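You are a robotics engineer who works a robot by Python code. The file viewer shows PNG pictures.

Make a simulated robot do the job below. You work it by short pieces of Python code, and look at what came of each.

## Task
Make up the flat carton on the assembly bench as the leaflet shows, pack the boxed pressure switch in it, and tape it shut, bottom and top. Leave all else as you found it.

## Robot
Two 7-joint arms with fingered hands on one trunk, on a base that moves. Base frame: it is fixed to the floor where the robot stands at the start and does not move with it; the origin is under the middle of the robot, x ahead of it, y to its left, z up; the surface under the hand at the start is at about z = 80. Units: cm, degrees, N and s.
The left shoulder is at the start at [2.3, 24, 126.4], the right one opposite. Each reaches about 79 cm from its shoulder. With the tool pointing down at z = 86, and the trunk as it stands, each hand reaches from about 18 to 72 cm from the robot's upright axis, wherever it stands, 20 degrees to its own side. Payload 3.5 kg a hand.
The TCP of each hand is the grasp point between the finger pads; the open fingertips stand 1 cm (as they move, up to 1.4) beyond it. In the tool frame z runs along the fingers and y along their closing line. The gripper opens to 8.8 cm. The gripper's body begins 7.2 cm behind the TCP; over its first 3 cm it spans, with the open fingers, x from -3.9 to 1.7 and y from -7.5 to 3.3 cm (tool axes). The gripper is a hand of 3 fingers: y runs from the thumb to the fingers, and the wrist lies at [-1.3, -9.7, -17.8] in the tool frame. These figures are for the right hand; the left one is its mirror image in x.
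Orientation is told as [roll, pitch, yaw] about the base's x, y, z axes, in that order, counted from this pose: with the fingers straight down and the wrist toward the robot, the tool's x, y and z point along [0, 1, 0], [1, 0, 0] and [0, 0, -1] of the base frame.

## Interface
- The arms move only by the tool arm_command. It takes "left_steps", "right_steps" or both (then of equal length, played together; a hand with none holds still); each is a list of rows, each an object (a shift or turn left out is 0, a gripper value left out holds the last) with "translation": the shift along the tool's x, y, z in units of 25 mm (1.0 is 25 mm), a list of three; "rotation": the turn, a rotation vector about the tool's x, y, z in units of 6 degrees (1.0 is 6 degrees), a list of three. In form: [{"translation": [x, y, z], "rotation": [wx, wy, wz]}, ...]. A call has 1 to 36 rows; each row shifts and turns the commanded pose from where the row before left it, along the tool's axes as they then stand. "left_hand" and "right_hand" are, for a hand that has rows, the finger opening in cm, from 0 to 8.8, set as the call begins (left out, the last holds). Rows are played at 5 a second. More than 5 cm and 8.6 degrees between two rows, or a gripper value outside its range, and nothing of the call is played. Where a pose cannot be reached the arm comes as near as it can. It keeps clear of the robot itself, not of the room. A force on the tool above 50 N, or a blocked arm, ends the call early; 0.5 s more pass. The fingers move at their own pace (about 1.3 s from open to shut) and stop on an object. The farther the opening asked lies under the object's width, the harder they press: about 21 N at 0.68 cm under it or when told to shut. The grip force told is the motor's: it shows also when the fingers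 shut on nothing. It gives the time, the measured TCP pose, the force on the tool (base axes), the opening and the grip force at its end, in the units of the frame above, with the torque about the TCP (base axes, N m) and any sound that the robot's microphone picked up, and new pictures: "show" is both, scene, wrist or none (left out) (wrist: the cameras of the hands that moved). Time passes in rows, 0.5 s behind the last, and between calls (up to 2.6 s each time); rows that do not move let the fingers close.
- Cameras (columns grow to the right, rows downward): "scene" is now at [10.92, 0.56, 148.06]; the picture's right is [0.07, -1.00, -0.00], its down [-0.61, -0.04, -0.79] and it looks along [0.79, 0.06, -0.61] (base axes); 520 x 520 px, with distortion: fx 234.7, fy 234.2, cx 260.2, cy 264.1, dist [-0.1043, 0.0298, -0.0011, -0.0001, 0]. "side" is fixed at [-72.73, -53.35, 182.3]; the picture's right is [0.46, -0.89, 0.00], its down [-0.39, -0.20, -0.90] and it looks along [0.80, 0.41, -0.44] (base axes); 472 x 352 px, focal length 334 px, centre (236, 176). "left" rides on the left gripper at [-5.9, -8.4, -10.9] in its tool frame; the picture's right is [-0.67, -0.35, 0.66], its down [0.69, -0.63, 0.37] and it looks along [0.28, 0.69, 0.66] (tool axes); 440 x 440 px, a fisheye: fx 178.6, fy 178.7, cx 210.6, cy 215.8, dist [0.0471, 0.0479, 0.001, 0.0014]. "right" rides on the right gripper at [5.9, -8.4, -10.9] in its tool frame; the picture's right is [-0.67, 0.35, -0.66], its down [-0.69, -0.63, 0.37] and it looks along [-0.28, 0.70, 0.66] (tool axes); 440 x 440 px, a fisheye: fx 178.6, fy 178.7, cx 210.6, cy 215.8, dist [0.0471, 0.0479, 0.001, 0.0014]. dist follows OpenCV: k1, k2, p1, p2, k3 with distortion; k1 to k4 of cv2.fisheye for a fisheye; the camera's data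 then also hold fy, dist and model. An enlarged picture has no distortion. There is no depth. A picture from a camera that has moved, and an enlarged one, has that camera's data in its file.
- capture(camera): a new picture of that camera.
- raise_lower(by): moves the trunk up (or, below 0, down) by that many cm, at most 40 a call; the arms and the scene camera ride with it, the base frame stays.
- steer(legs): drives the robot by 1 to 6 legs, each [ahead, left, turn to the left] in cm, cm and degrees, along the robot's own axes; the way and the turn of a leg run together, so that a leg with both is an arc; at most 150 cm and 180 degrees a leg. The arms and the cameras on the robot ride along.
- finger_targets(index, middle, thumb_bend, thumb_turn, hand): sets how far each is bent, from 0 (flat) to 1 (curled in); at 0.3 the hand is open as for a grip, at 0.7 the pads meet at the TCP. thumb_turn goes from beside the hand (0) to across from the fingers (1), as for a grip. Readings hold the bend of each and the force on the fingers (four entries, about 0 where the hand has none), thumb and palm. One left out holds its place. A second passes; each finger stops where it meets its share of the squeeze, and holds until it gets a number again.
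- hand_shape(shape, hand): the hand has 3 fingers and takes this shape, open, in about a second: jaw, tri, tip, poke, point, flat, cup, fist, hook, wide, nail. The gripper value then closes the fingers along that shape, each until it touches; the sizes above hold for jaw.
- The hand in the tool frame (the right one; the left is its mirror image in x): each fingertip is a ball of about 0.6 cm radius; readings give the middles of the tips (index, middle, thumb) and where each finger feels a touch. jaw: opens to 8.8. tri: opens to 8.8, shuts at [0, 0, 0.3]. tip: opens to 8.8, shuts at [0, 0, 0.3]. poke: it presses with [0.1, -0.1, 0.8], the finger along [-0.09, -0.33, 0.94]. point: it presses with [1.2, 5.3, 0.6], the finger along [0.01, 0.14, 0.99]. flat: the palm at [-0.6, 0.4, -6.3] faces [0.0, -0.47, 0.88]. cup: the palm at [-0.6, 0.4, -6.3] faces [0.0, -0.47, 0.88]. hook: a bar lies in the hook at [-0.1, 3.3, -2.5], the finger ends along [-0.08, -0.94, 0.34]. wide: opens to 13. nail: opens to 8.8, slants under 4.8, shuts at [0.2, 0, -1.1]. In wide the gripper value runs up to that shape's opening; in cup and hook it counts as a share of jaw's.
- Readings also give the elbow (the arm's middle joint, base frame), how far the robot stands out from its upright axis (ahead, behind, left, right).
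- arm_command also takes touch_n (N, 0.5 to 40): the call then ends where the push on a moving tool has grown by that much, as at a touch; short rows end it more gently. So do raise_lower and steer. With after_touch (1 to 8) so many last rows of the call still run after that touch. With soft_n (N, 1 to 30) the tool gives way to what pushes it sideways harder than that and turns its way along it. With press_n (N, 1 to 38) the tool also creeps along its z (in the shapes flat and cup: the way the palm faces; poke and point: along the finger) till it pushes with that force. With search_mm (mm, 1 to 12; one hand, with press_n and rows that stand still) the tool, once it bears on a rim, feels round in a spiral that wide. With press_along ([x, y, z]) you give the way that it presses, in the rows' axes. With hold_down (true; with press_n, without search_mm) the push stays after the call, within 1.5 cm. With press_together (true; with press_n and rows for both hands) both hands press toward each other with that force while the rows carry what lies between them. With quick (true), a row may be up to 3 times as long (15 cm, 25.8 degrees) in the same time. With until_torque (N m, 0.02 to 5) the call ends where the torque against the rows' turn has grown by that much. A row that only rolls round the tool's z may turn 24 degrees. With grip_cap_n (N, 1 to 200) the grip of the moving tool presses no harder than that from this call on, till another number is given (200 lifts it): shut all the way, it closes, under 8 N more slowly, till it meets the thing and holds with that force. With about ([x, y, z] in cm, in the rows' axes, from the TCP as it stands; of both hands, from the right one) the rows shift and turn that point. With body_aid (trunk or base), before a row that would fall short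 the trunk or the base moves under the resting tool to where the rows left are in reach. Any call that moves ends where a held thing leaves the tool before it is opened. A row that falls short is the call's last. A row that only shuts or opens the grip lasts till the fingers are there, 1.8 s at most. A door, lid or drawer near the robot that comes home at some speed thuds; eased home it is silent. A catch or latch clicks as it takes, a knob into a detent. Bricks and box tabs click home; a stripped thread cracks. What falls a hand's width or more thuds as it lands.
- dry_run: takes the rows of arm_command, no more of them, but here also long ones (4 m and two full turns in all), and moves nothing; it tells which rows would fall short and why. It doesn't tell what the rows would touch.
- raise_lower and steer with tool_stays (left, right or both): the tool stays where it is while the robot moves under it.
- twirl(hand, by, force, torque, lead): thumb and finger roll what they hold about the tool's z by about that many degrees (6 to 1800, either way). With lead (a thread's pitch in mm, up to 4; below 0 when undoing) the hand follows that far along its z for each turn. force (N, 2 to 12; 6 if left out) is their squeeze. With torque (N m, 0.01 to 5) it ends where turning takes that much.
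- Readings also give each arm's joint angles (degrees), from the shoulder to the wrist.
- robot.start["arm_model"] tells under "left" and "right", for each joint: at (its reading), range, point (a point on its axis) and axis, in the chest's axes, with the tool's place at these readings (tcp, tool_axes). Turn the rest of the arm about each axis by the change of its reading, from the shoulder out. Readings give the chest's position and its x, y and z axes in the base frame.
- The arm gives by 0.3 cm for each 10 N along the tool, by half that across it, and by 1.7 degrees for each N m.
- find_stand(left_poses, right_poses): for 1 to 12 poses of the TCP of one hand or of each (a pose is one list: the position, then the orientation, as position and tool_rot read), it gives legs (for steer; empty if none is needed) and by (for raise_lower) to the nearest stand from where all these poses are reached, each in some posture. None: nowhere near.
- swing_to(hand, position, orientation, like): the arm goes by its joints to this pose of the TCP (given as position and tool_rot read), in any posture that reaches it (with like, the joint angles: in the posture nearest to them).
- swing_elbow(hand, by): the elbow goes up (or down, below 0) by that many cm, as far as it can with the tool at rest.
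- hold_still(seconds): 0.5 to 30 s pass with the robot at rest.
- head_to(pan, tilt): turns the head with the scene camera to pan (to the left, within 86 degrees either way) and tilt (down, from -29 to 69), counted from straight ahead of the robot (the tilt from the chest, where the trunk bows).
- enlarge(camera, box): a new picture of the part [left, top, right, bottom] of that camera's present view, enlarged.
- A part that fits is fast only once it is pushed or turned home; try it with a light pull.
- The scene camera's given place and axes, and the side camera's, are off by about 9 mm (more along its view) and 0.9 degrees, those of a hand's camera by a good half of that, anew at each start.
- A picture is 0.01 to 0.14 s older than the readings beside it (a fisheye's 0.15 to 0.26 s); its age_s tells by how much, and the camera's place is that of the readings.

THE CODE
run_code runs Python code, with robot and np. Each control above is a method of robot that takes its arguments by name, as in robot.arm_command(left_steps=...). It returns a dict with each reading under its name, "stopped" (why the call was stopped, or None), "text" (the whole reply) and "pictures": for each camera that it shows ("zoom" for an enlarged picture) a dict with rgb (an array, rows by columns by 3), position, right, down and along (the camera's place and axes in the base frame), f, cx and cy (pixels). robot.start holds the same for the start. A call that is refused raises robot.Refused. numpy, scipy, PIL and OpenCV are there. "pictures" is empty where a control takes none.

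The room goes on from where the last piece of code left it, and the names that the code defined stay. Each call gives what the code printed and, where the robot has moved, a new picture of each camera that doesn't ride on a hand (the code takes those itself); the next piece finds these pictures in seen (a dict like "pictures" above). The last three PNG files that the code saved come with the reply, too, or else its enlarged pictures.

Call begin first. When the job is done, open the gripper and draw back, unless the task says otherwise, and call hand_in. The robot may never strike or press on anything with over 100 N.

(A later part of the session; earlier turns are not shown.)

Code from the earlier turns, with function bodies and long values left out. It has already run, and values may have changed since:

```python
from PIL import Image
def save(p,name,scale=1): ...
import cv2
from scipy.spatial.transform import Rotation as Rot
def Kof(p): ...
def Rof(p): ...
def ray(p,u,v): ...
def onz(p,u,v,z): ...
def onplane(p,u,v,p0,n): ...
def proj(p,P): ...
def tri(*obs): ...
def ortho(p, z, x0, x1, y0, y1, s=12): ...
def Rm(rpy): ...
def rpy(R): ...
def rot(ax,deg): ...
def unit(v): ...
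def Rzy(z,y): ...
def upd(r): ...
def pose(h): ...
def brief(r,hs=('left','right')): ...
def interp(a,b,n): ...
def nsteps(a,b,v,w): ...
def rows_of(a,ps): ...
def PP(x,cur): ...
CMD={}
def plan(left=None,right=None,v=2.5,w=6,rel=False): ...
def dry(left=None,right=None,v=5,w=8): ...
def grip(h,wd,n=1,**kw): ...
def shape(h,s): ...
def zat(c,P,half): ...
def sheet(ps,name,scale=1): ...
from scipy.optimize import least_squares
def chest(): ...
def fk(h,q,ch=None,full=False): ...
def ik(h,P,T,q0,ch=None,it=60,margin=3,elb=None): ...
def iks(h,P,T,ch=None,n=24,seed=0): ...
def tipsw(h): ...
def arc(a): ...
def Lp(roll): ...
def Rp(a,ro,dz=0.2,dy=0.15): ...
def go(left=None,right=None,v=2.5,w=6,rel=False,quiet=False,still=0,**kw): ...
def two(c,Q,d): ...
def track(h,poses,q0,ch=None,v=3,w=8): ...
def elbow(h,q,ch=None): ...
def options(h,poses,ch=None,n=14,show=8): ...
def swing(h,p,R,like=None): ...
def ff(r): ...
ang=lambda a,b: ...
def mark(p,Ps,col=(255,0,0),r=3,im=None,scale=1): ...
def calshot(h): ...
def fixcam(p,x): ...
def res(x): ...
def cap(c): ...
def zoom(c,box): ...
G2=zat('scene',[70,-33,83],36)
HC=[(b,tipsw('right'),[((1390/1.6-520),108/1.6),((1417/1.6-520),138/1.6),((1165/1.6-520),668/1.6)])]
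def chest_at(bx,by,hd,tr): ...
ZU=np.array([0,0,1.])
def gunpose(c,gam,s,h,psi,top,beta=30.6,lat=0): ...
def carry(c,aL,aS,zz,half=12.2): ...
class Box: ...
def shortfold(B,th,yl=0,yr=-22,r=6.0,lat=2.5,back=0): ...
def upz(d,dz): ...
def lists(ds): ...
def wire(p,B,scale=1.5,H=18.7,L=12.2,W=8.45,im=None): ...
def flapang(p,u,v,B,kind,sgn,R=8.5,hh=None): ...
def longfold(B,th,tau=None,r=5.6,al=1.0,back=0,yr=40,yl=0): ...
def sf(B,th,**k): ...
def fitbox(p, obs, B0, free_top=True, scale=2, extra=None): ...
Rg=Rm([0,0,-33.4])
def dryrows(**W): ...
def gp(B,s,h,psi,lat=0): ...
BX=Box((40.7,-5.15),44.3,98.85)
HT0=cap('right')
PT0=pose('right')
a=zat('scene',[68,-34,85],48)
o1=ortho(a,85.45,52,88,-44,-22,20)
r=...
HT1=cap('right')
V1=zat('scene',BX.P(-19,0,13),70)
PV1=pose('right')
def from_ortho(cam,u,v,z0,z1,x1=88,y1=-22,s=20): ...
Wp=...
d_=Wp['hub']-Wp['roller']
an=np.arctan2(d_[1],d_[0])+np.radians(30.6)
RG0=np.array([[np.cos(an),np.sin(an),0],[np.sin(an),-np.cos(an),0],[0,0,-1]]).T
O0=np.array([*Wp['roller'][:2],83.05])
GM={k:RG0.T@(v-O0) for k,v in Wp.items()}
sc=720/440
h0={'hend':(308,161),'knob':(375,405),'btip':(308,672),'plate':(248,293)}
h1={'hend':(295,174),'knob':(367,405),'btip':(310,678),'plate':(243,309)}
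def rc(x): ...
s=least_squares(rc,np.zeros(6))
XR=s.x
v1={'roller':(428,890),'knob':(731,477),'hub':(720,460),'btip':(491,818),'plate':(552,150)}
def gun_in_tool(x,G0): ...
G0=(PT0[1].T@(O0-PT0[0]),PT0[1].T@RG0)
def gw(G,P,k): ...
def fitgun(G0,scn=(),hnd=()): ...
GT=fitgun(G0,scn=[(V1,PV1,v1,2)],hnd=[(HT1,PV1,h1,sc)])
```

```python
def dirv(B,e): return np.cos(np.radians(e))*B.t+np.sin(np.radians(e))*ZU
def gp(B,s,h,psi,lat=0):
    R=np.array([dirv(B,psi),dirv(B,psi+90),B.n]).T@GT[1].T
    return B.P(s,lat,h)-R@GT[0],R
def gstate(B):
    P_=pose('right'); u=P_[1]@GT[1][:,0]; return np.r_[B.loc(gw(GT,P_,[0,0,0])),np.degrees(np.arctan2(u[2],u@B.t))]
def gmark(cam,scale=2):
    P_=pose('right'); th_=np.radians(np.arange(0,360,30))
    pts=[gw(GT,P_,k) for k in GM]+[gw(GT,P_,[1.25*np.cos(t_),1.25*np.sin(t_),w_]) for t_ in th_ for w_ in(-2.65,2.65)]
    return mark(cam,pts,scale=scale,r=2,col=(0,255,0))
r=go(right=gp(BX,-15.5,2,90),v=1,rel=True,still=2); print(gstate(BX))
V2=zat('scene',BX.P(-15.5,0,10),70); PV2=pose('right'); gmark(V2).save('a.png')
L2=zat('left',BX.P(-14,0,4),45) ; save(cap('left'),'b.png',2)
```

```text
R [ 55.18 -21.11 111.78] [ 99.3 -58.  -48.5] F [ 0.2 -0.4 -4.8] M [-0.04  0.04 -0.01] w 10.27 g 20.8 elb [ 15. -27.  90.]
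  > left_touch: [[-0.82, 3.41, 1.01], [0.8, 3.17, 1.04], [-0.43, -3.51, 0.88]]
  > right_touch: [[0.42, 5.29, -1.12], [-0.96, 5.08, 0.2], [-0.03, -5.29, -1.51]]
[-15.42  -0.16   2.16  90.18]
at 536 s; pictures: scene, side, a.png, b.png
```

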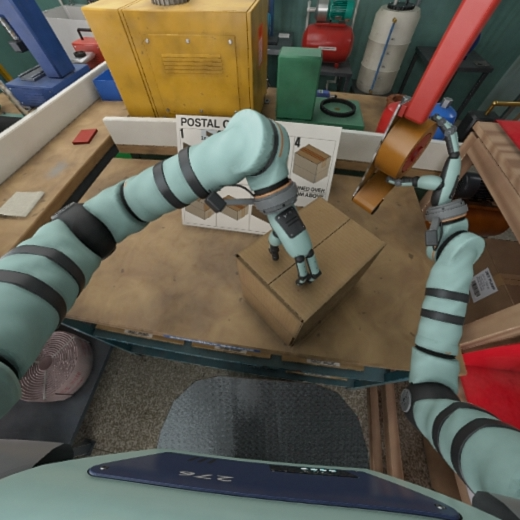

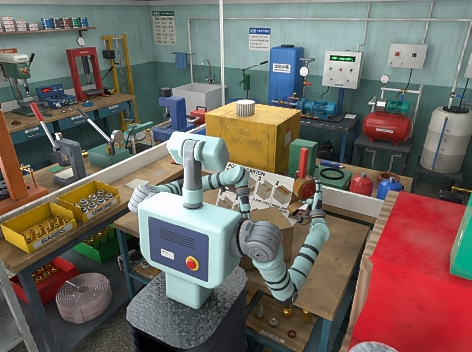

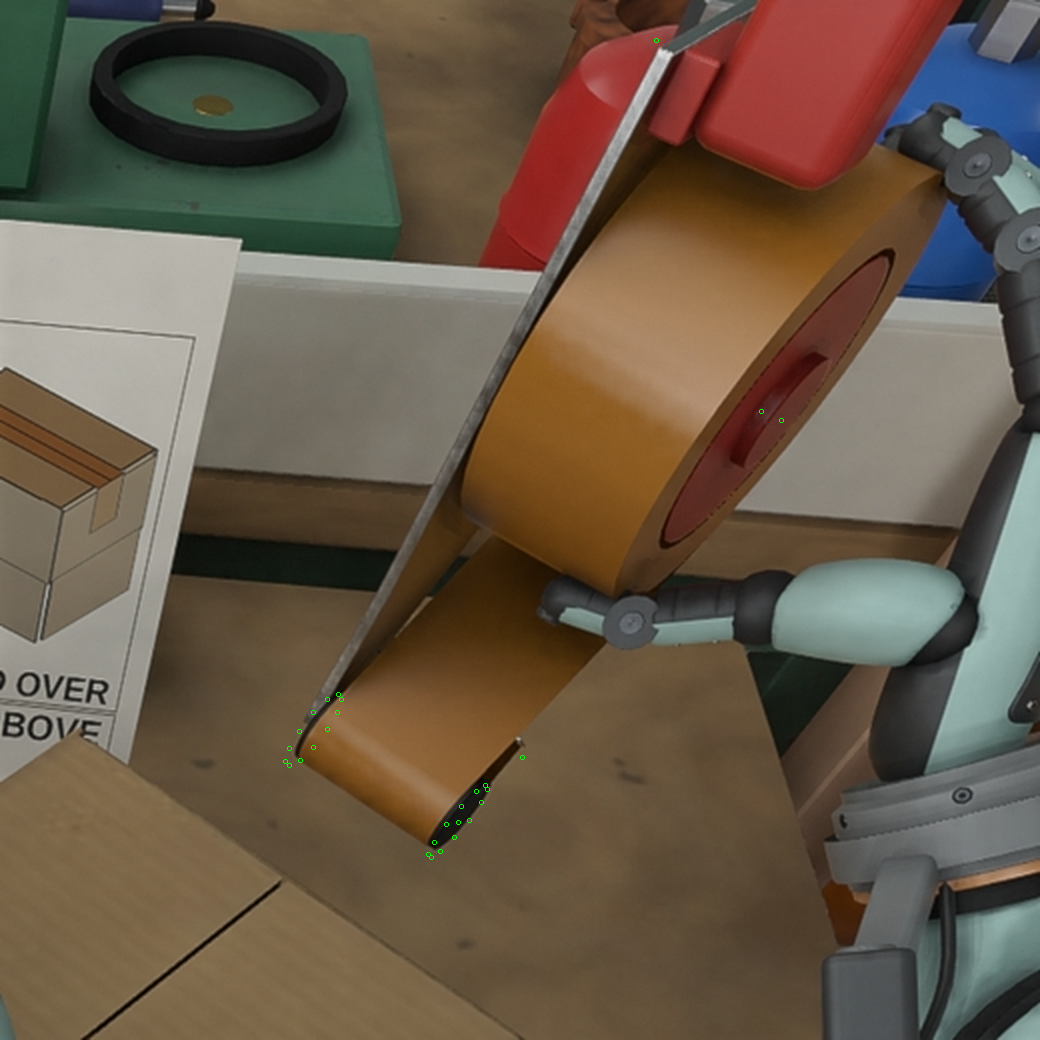

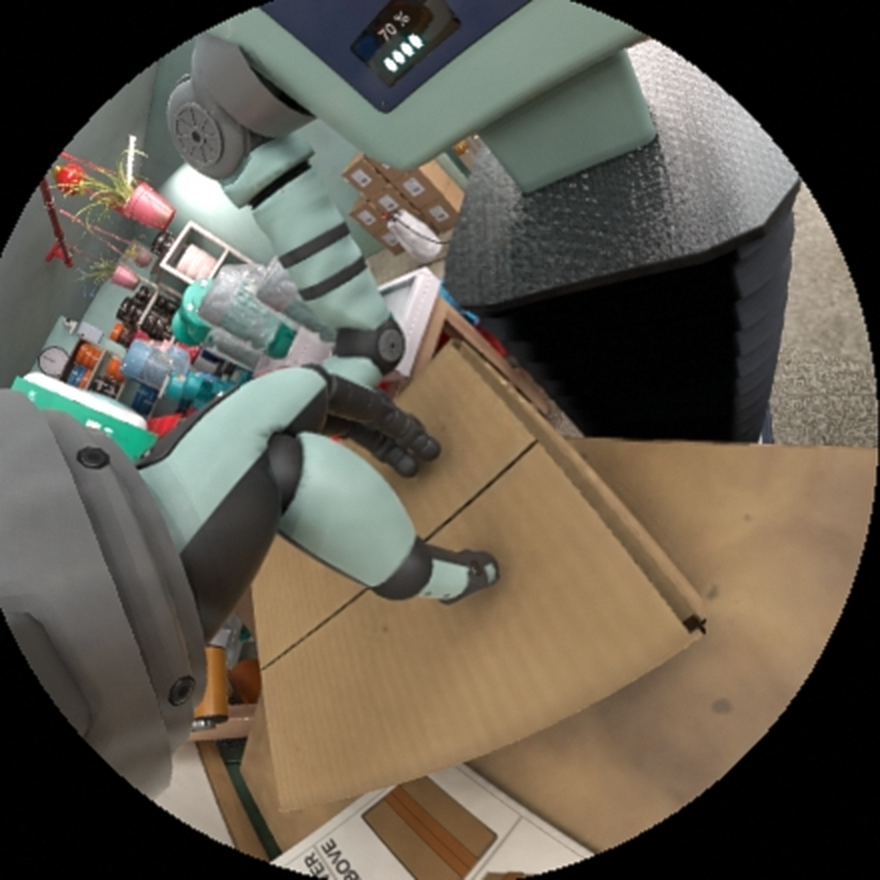

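```python
def st(r,B=None):
    B=B or BX; F=np.array(r['right_force'])+[0,0,4.3]; M=np.array(r['right_moment']); FL=np.array(r['left_force'])
    print('gun',gstate(B),'F t,n,z',np.array([F@B.t,F@B.n,F[2]]),'M',np.array([M@B.t,M@B.n,M[2]]),'L',np.array([FL@B.t,FL@B.n,FL[2]]),'touch',r.get('right_touch'),'elb',np.round(r['right_elbow']))
    if r['stopped']: print('   STOP',r['stopped'][:110])
    for l in r['text'].split('\n'):
        if ':' not in l or any(w in l.lower() for w in('sound','heard','short','micro')): print('  >',l)
def gg(*a,B=None,**k):
    B=B or BX; kw=dict(v=0.4,w=2,rel=True,quiet=True); kw.update(k); lat=kw.pop('lat',0)
    rw,cur=plan(None,[gp(B,*x,lat=lat) for x in a],kw.pop('v'),kw.pop('w'),kw.pop('rel')); kw.pop('quiet')
    rows=rw['right']+[{}]*kw.pop('still',0)
    for i in range(0,len(rows),36):
        r=upd(robot.arm_command(right_steps=rows[i:i+36],**kw)); r['bad']=bool(r['stopped']) or 'out of reach' in r['text']
        if r['bad']: break
    CMD['right']=pose('right') if r['bad'] else cur['right']; st(r,B); return r
r=gg((-15.5,-4.7,90),v=0.8,touch_n=4)
if not r['bad']: r=gg((-12.8,-4.7,90),v=0.15,touch_n=3)
print(r['text'])
sheet([cap('right'),zat('side',BX.P(-13,0,0),35)],'a.png',1.8)
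```

```text
gun [-15.61  -0.01  -4.52  90.18] F t,n,z [ 0.21  0.21 -0.2 ] M [ 0.06 -0.02  0.01] L [ 0.84  0.43 11.1 ] touch [[0.42, 5.3, -1.22], [-1.0, 5.1, 0.18], [-0.2, -5.31, -1.5]] elb [ 14. -24.  90.]
gun [-13.06  -0.04  -4.63  89.68] F t,n,z [-2.76  0.32  1.4 ] M [ 0.04 -0.37 -0.03] L [ 1.69  0.44 12.  ] touch [[0.45, 5.41, -1.16], [-1.0, 5.27, 0.05], [-0.27, -5.3, -1.47]] elb [ 12. -22.  89.]
t: 543.6
left_position: [35.71, -0.29, 99.8]
left_tool_rot: [-0.1, -0.3, -134.1]
left_force: [-0.9, 1.5, 12.0]
left_still pressing with: 12
left_moment: [-0.04, 0.1, -0.03]
left_gripper_width: 5.06
left_finger_force: 0.0
left_shape: jaw
left_bend: [0.47, 0.46, 0.48, 0.99]
left_finger forces: [5.8, 1.3, 0.1, 0.0, 4.7, 0.1]
left_fingertips: [[-0.47, 3.08, 0.21], [0.88, 3.39, 0.26], [-0.06, -3.17, 0.15]]
left_touch: [[-0.84, 3.42, 1.01], [0.83, 3.18, 0.95], [-0.41, -3.39, 0.88]]
left_joint angles: [69.4, 27.6, -48.9, 100.1, 135.7, -107.5, -18.6]
left_elbow: [33.92, 31.66, 108.84]
right_position: [53.52, -19.3, 105.05]
right_tool_rot: [99.2, -58.5, -48.4]
right_force: [2.2, -1.7, -2.9]
right_moment: [-0.29, -0.24, -0.03]
right_gripper_width: 10.32
right_finger_force: 21.3
right_shape: wide
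right_bend: [0.26, 0.26, 0.0, 1.0]
right_finger forces: [8.0, 12.8, 0.0, 0.1, 21.8, 0.1]
right_fingertips: [[0.56, 5.8, -0.31], [-1.06, 5.56, 0.25], [-0.39, -5.76, -0.38]]
right_touch: [[0.45, 5.41, -1.16], [-1.0, 5.27, 0.05], [-0.27, -5.3, -1.47]]
right_joint angles: [15.5, 0.0, 19.1, 99.4, 133.4, -48.0, -52.2]
right_elbow: [12.08, -22.45, 89.05]
right joints allow a turn about the tool's z of: [30.0, -210.0]
trunk travel left (down, up): [-25.9, 19.5]
robot x, y, heading: [0.03, 2.01, -0.0]
stands out: [57.2, 23.0, 35.8, 37.1]
chest position: [0.34, 1.94, 118.36]
chest axes: [[0.9945, 0.0001, -0.1044], [0.0, 1.0, 0.0007], [0.1044, -0.0007, 0.9945]]
head pan, tilt: [5.0, 52.0]
stops so far: 1, the hardest at 53 N
at 544 s; pictures: scene, side, a.png
```

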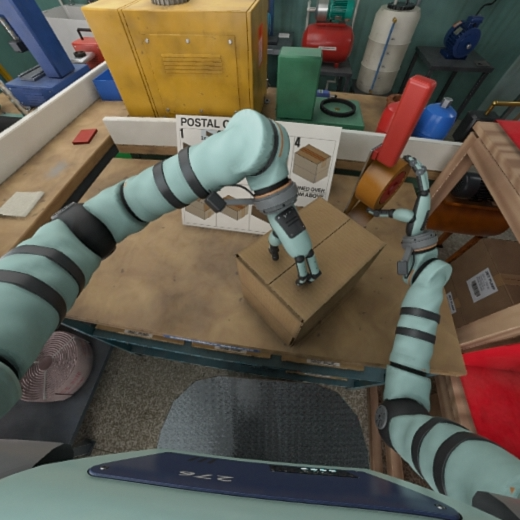

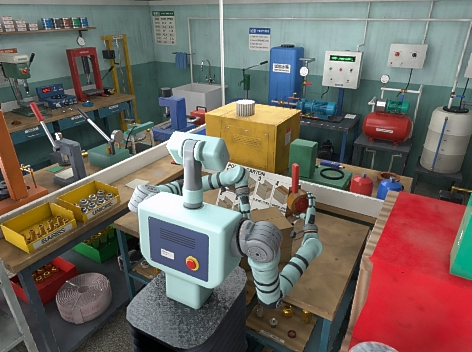

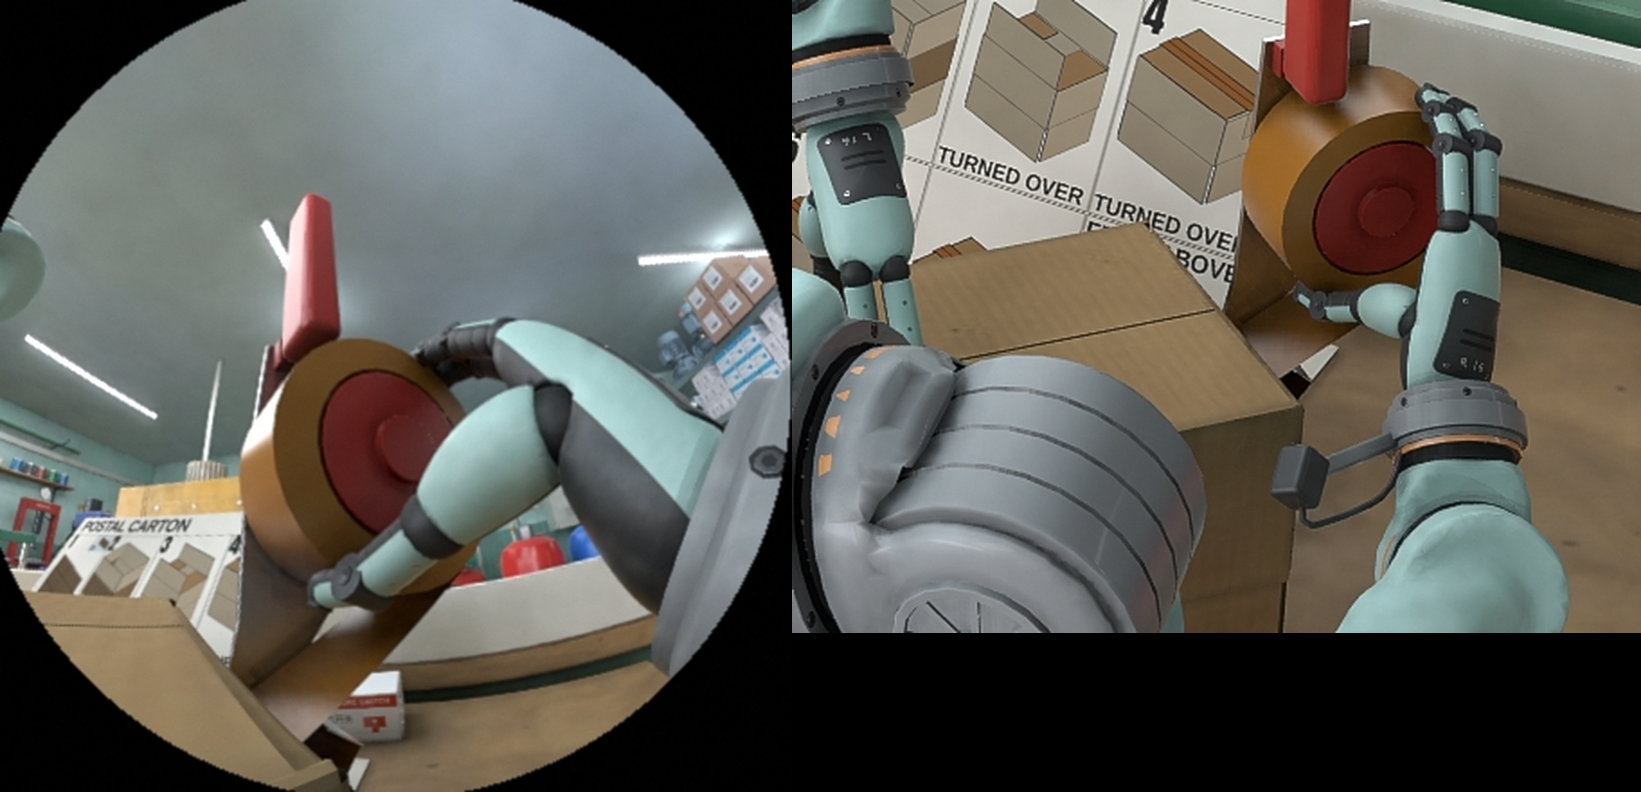

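```python
r=gg((-12.7,-4.7,90),v=0.1,still=2)
r=gg((-12.7,-3.7,90),v=0.15,still=0)
r=gg((-12.7,-2.5,90),v=0.15,still=0)
sheet([zat('side',BX.P(-13,0,-1),24),zat('scene',BX.P(-13,0,0),35)],'a.png',1.7)
```

```text
gun [-12.91  -0.14  -4.67  89.38] F t,n,z [-4.18  1.01  0.5 ] M [ 0.05 -0.45 -0.02] L [ 0.42  0.43 12.  ] touch [[0.37, 5.41, -1.15], [-1.12, 5.2, 0.13], [-0.32, -5.22, -1.5]] elb [ 12. -22.  89.]
  > heard: rip
gun [-12.88  -0.12  -3.68  89.78] F t,n,z [-2.26 -0.17 -0.2 ] M [ 0.07 -0.19  0.06] L [ 0.99  0.15 11.4 ] touch [[0.31, 5.25, -0.66], [-1.11, 5.21, 0.21], [0.06, -5.29, -1.51]] elb [ 12. -23.  89.]
gun [-12.63  -0.08  -2.4   90.08] F t,n,z [-0.5   0.35 -0.5 ] M [ 0.06 -0.06  0.04] L [-0.21  0.21 12.5 ] touch [[0.34, 5.34, -0.7], [-1.05, 5.17, 0.19], [-0.14, -5.29, -1.51]] elb [ 12. -23.  89.]
at 548 s; pictures: scene, side, a.png
```

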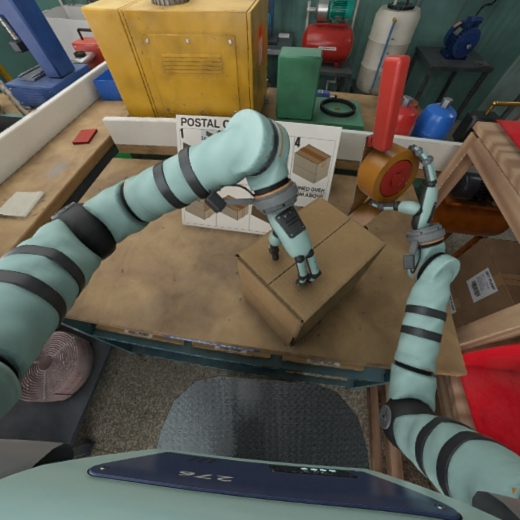

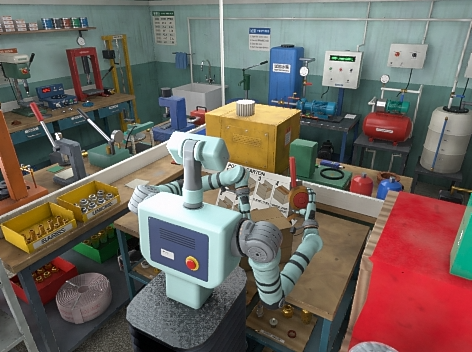

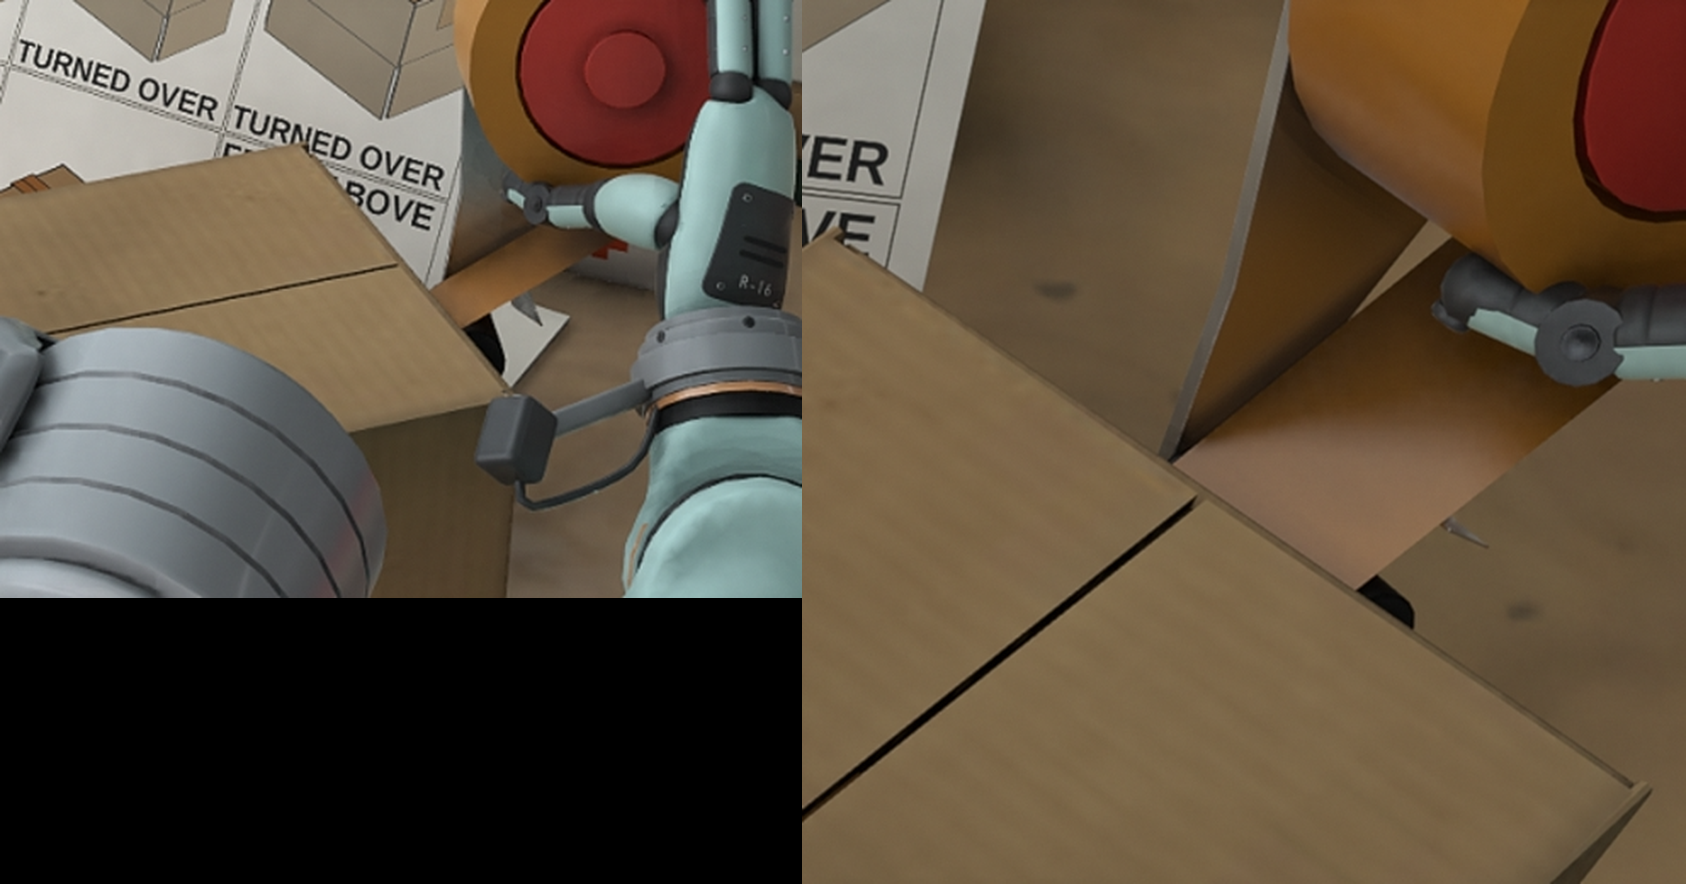

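```python
HT2=cap('right'); PV3=pose('right')
sheet([Image.fromarray(HT1['rgb']).resize((720,720)),Image.fromarray(HT2['rgb']).resize((720,720))],'a.png')
V3=zat('scene',BX.P(-13,0,7),75); gmark(V3).save('b.png')
z=zat('scene',[41,-5,98],110); wire(z,BX,2,H=18.9).save('c.png')
```

```text
at 548 s; pictures: a.png, b.png, c.png
```

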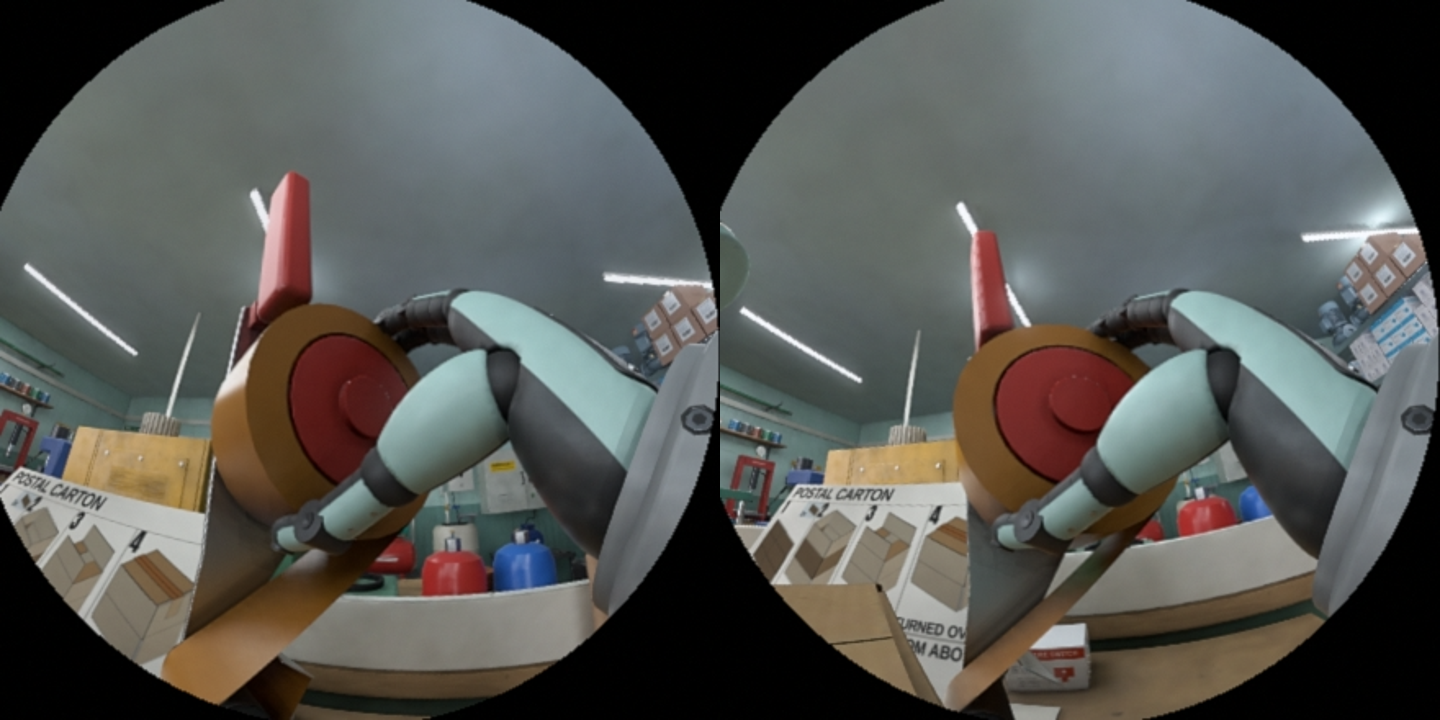

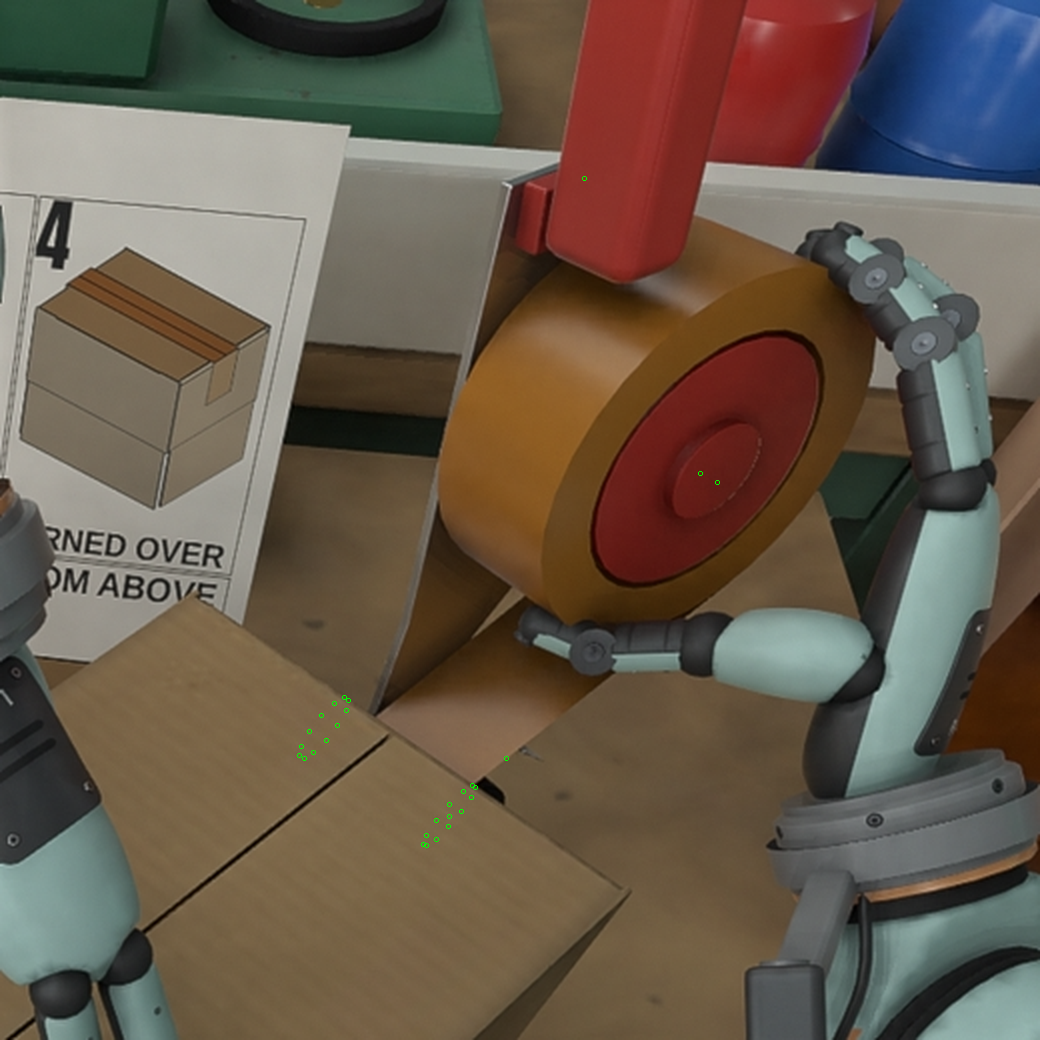

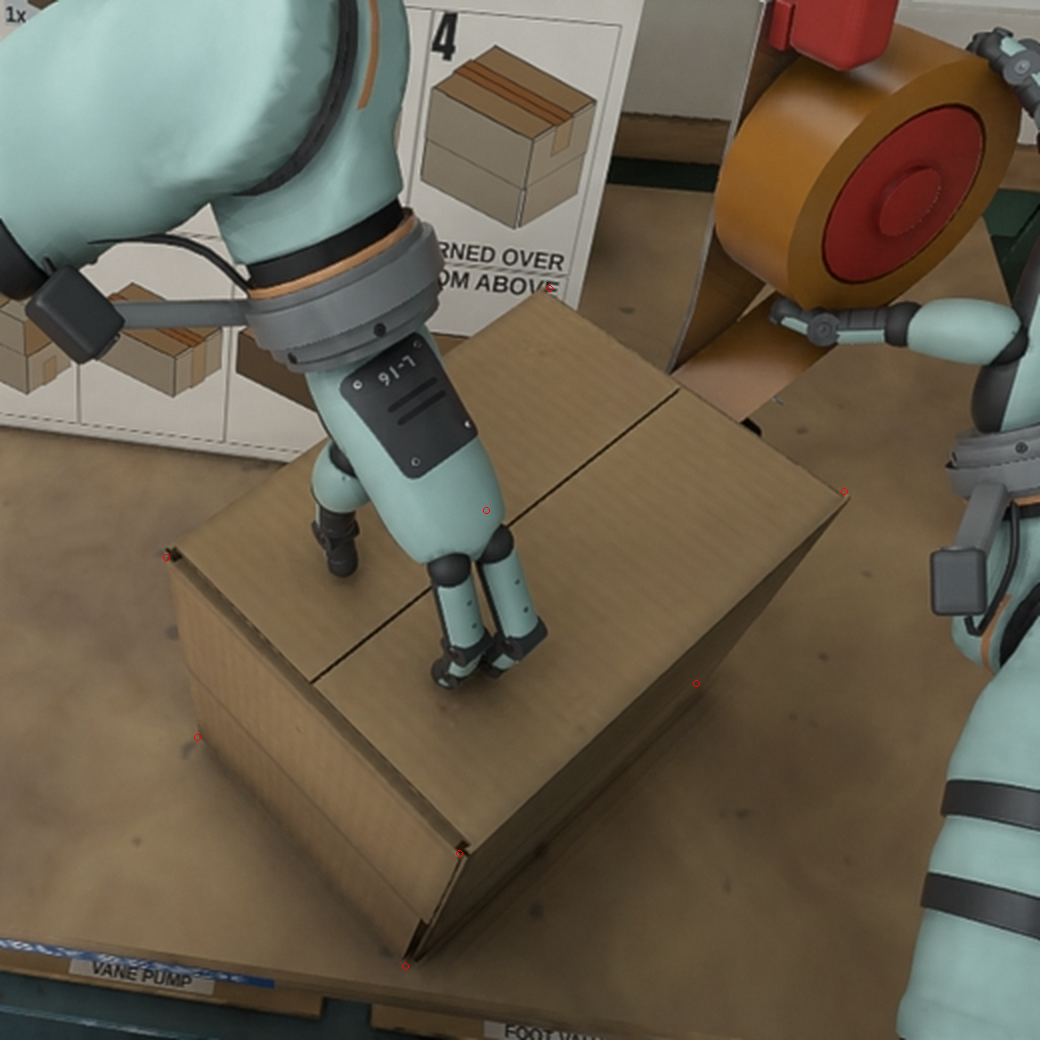

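```python
GT1=GT
GT2=fitgun(G0,scn=[(V3,PV3,{'plate':(508,186),'knob':(720,472),'hub':(707,458),'btip':(543,760)},2)],hnd=[(HT2,PV3,{'hend':(268,233),'knob':(358,403)},sc)])
print(GT2, np.degrees(Rot.from_matrix(GT2[1]@GT1[1].T).as_rotvec()))
GT=GT2; print(gstate(BX)); 
for w_ in(-2.65,2.65): print(BX.loc(gw(GT,PV3,[0,0,w_])))
# plate outline from the first close picture
for uv in((368,487),(385,608),(403,717),(422,850),(418,925)):
    P_=onz(G2,uv[0]/2,uv[1]/2,80.2)-[56.9,-28.6,0]; print('plate',np.array([P_@[0.999,-0.049,0],P_@[-0.049,-0.999,0]]))
gmark(V3).save('a.png')
```

```text
dx [ -1.13   0.14  -1.32 -17.33 -18.44  -1.93] res [-0.9 -2.1 -1.2 -0.5 -1.8  0.9 -0.1  1.9 -0.6 -0.5  2.6 -0.9]
(array([ -1.64, -12.31,  -0.49]), array([[ 0.48, -0.77, -0.42],
       [ 0.82,  0.57, -0.11],
       [ 0.32, -0.29,  0.9 ]])) [  4.95 -19.19  -1.85]
[-13.64  -1.09  -2.96  90.18]
[-13.01  -3.58  -2.32]
[-14.27   1.41  -3.59]
plate [18.05  2.24]
plate [13.32  1.69]
plate [9.28 1.29]
plate [4.62 0.74]
plate [2.1  0.07]
at 548 s; pictures: a.png
```

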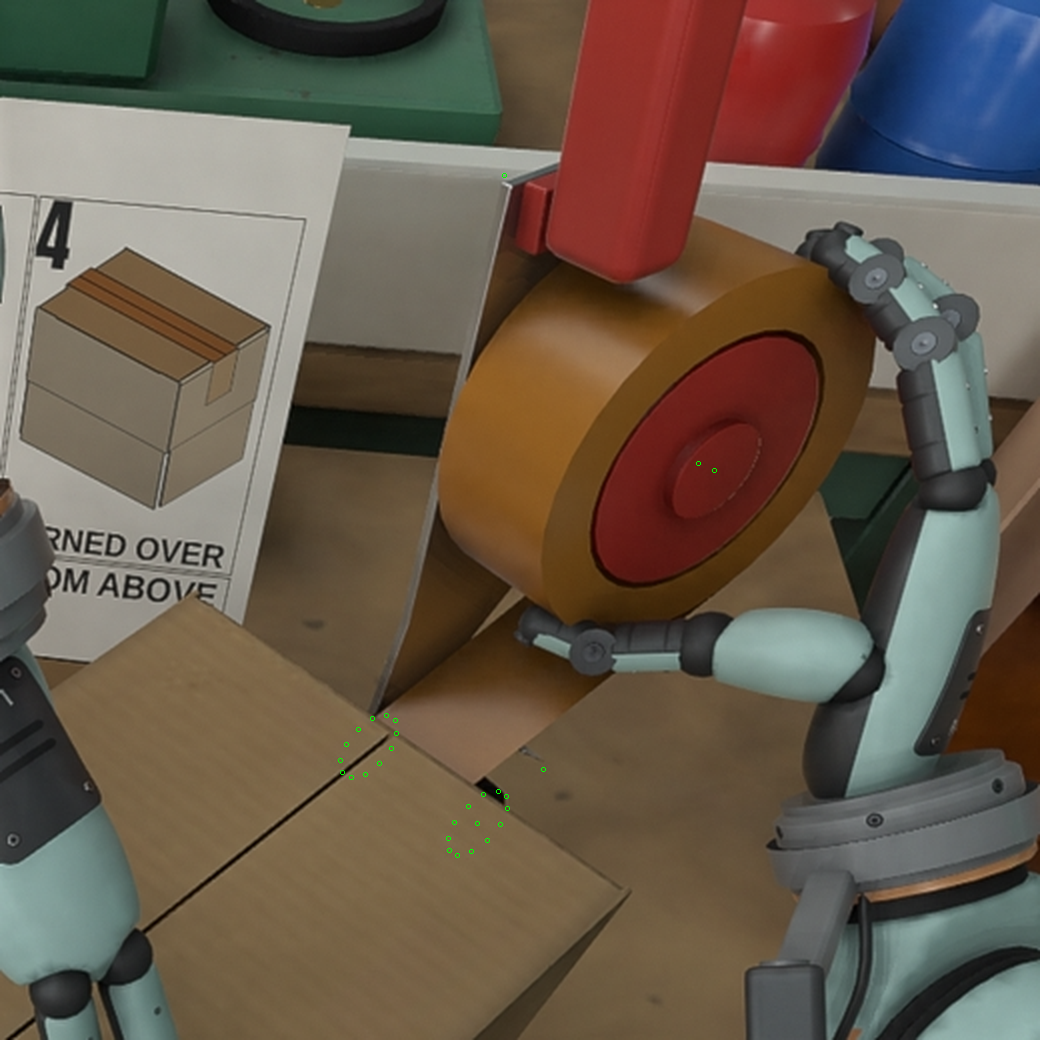

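```python
CMD.pop('right',None)
dry(right=[gp(BX,-13.9,-3.0,74),gp(BX,-13.3,0,72),gp(BX,-11.5,1.2,72),gp(BX,-11.5,1.2,95)])
r=gg((-13.95,-3.0,74),v=0.4,w=2,touch_n=4,still=0)
if not r['bad']: r=gg((-13.0,-3.0,74),v=0.1,touch_n=2.5)
HT3=cap('right')
sheet([Image.fromarray(HT3['rgb']).resize((720,720)),gmark(zat('scene',BX.P(-13,0,7),75),scale=720/520)],'a.png')
```

```text
every row is in reach
right fingertips at the last pose, as now bent (base frame): [[54.2, -22.2, 115.0], [55.5, -22.0, 114.2], [50.3, -16.3, 105.9]]
gun [-14.22  -0.2   -3.04  73.59] F t,n,z [0.35 0.08 0.4 ] M [ 0.04 -0.03  0.01] L [-0.08  0.49 10.9 ] touch [[0.44, 5.21, -0.75], [-1.01, 5.18, 0.19], [0.06, -5.26, -1.53]] elb [ 17. -24.  91.]
gun [-13.2   -0.08  -3.    73.87] F t,n,z [-1.06  0.06  0.  ] M [ 0.11 -0.1   0.03] L [ 1.55  0.87 12.1 ] touch [[0.54, 5.32, -0.6], [-1.0, 5.19, 0.21], [-0.19, -5.32, -1.56]] elb [ 16. -24.  90.]
at 554 s; pictures: scene, side, a.png
```

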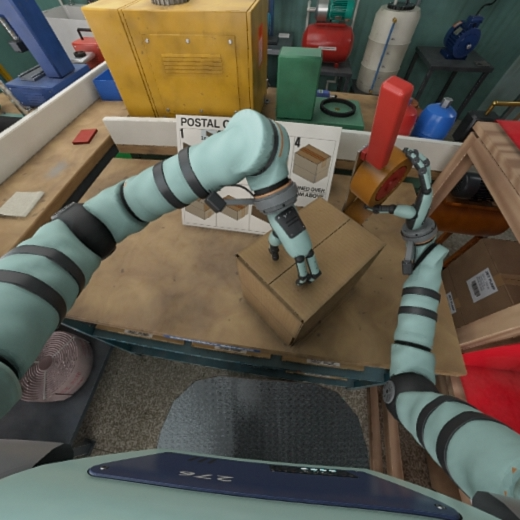

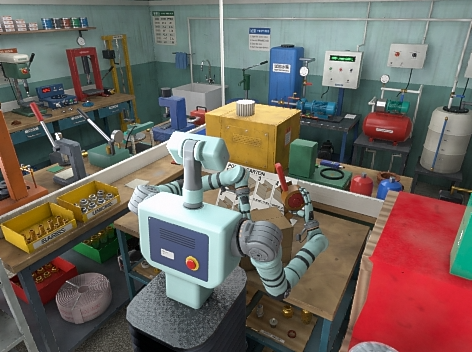

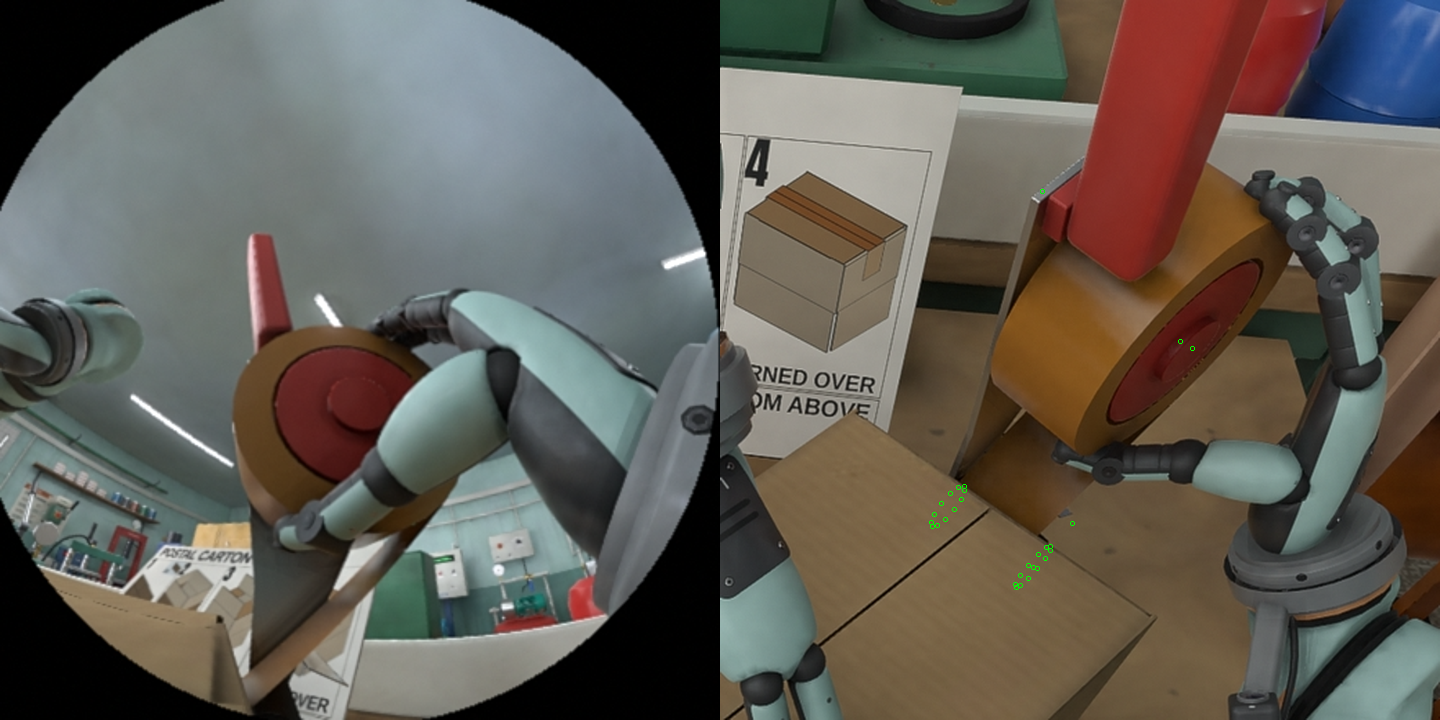

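```python
def htip(p=None):
    p=p or cap('right'); im=np.asarray(p['rgb']).astype(int); m=((im[...,0]>1.6*im[...,1])&(im[...,0]>60)&(im[...,0]>1.5*im[...,2])&(im[...,1]<1.45*im[...,2]+8)).astype('uint8')
    n,lab,stt,cen_=cv2.connectedComponentsWithStats(m)
    c=[i for i in range(1,n) if stt[i,4]>300 and stt[i,1]<175 and 120<cen_[i][0]<230]
    if not c: return None
    i=min(c,key=lambda i:stt[i,1]); ys,xs=np.where(lab==i); k=ys<ys.min()+5
    return np.round(np.array([xs[k].mean(),ys.min()])*sc)
print(htip(HT1),htip(HT2),htip(HT3))
r=gg((-12.9,-3.0,74),v=0.1)
r=gg((-12.9,-1.6,74),v=0.1,touch_n=3); print(htip())
```

```text
[294. 172.] [266. 232.] [262. 234.]
gun [-13.08   0.05  -3.08  73.95] F t,n,z [-1.21  0.34  0.1 ] M [ 0.05 -0.23 -0.03] L [ 1.27 -0.13 12.4 ] touch [[0.47, 5.15, -0.64], [-1.01, 5.2, 0.24], [-0.2, -5.26, -1.49]] elb [ 16. -24.  90.]
gun [-13.32  -0.06  -1.73  73.65] F t,n,z [-2.49  0.89  0.1 ] M [ 0.08 -0.29  0.03] L [ 1.2   0.37 10.7 ] touch [[0.53, 5.37, -0.62], [-0.99, 5.22, 0.21], [-0.04, -5.29, -1.46]] elb [ 16. -24.  90.]
[261. 241.]
at 557 s; pictures: scene, side
```

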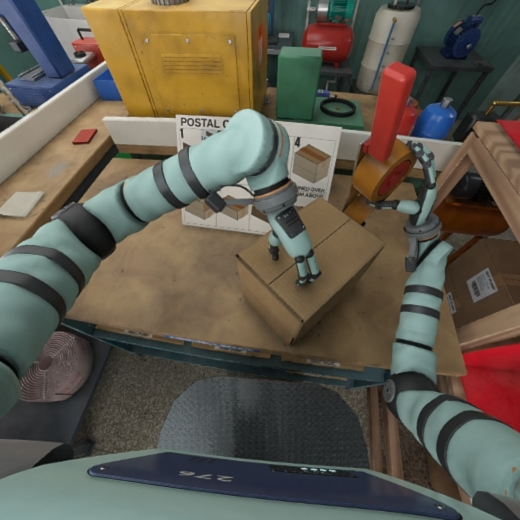

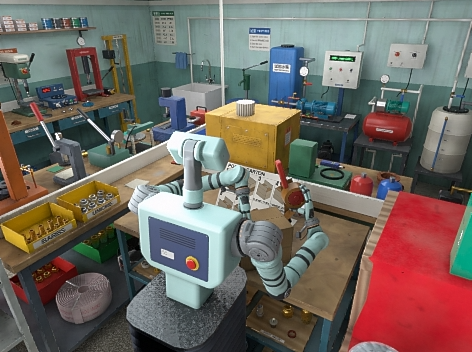

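```python
r=gg((-13.7,-1.5,70),(-13.7,1.6,66),v=0.2,touch_n=5); print(htip())
sheet([zat('scene',BX.P(-13,0,0),35),zat('side',BX.P(-13,0,0),20)],'a.png',1.7)
save(zoom('right',[110,340,210,440]),'b.png',2)
```

```text
gun [-13.9   -0.04   1.37  65.91] F t,n,z [-0.    0.14  0.5 ] M [ 0.05 -0.02 -0.01] L [ 0.35  0.08 11.3 ] touch [[0.46, 5.36, -0.55], [-0.99, 5.25, 0.25], [-0.14, -5.33, -1.39]] elb [ 18. -25.  91.]
[263. 234.]
at 561 s; pictures: scene, side, a.png, b.png
```

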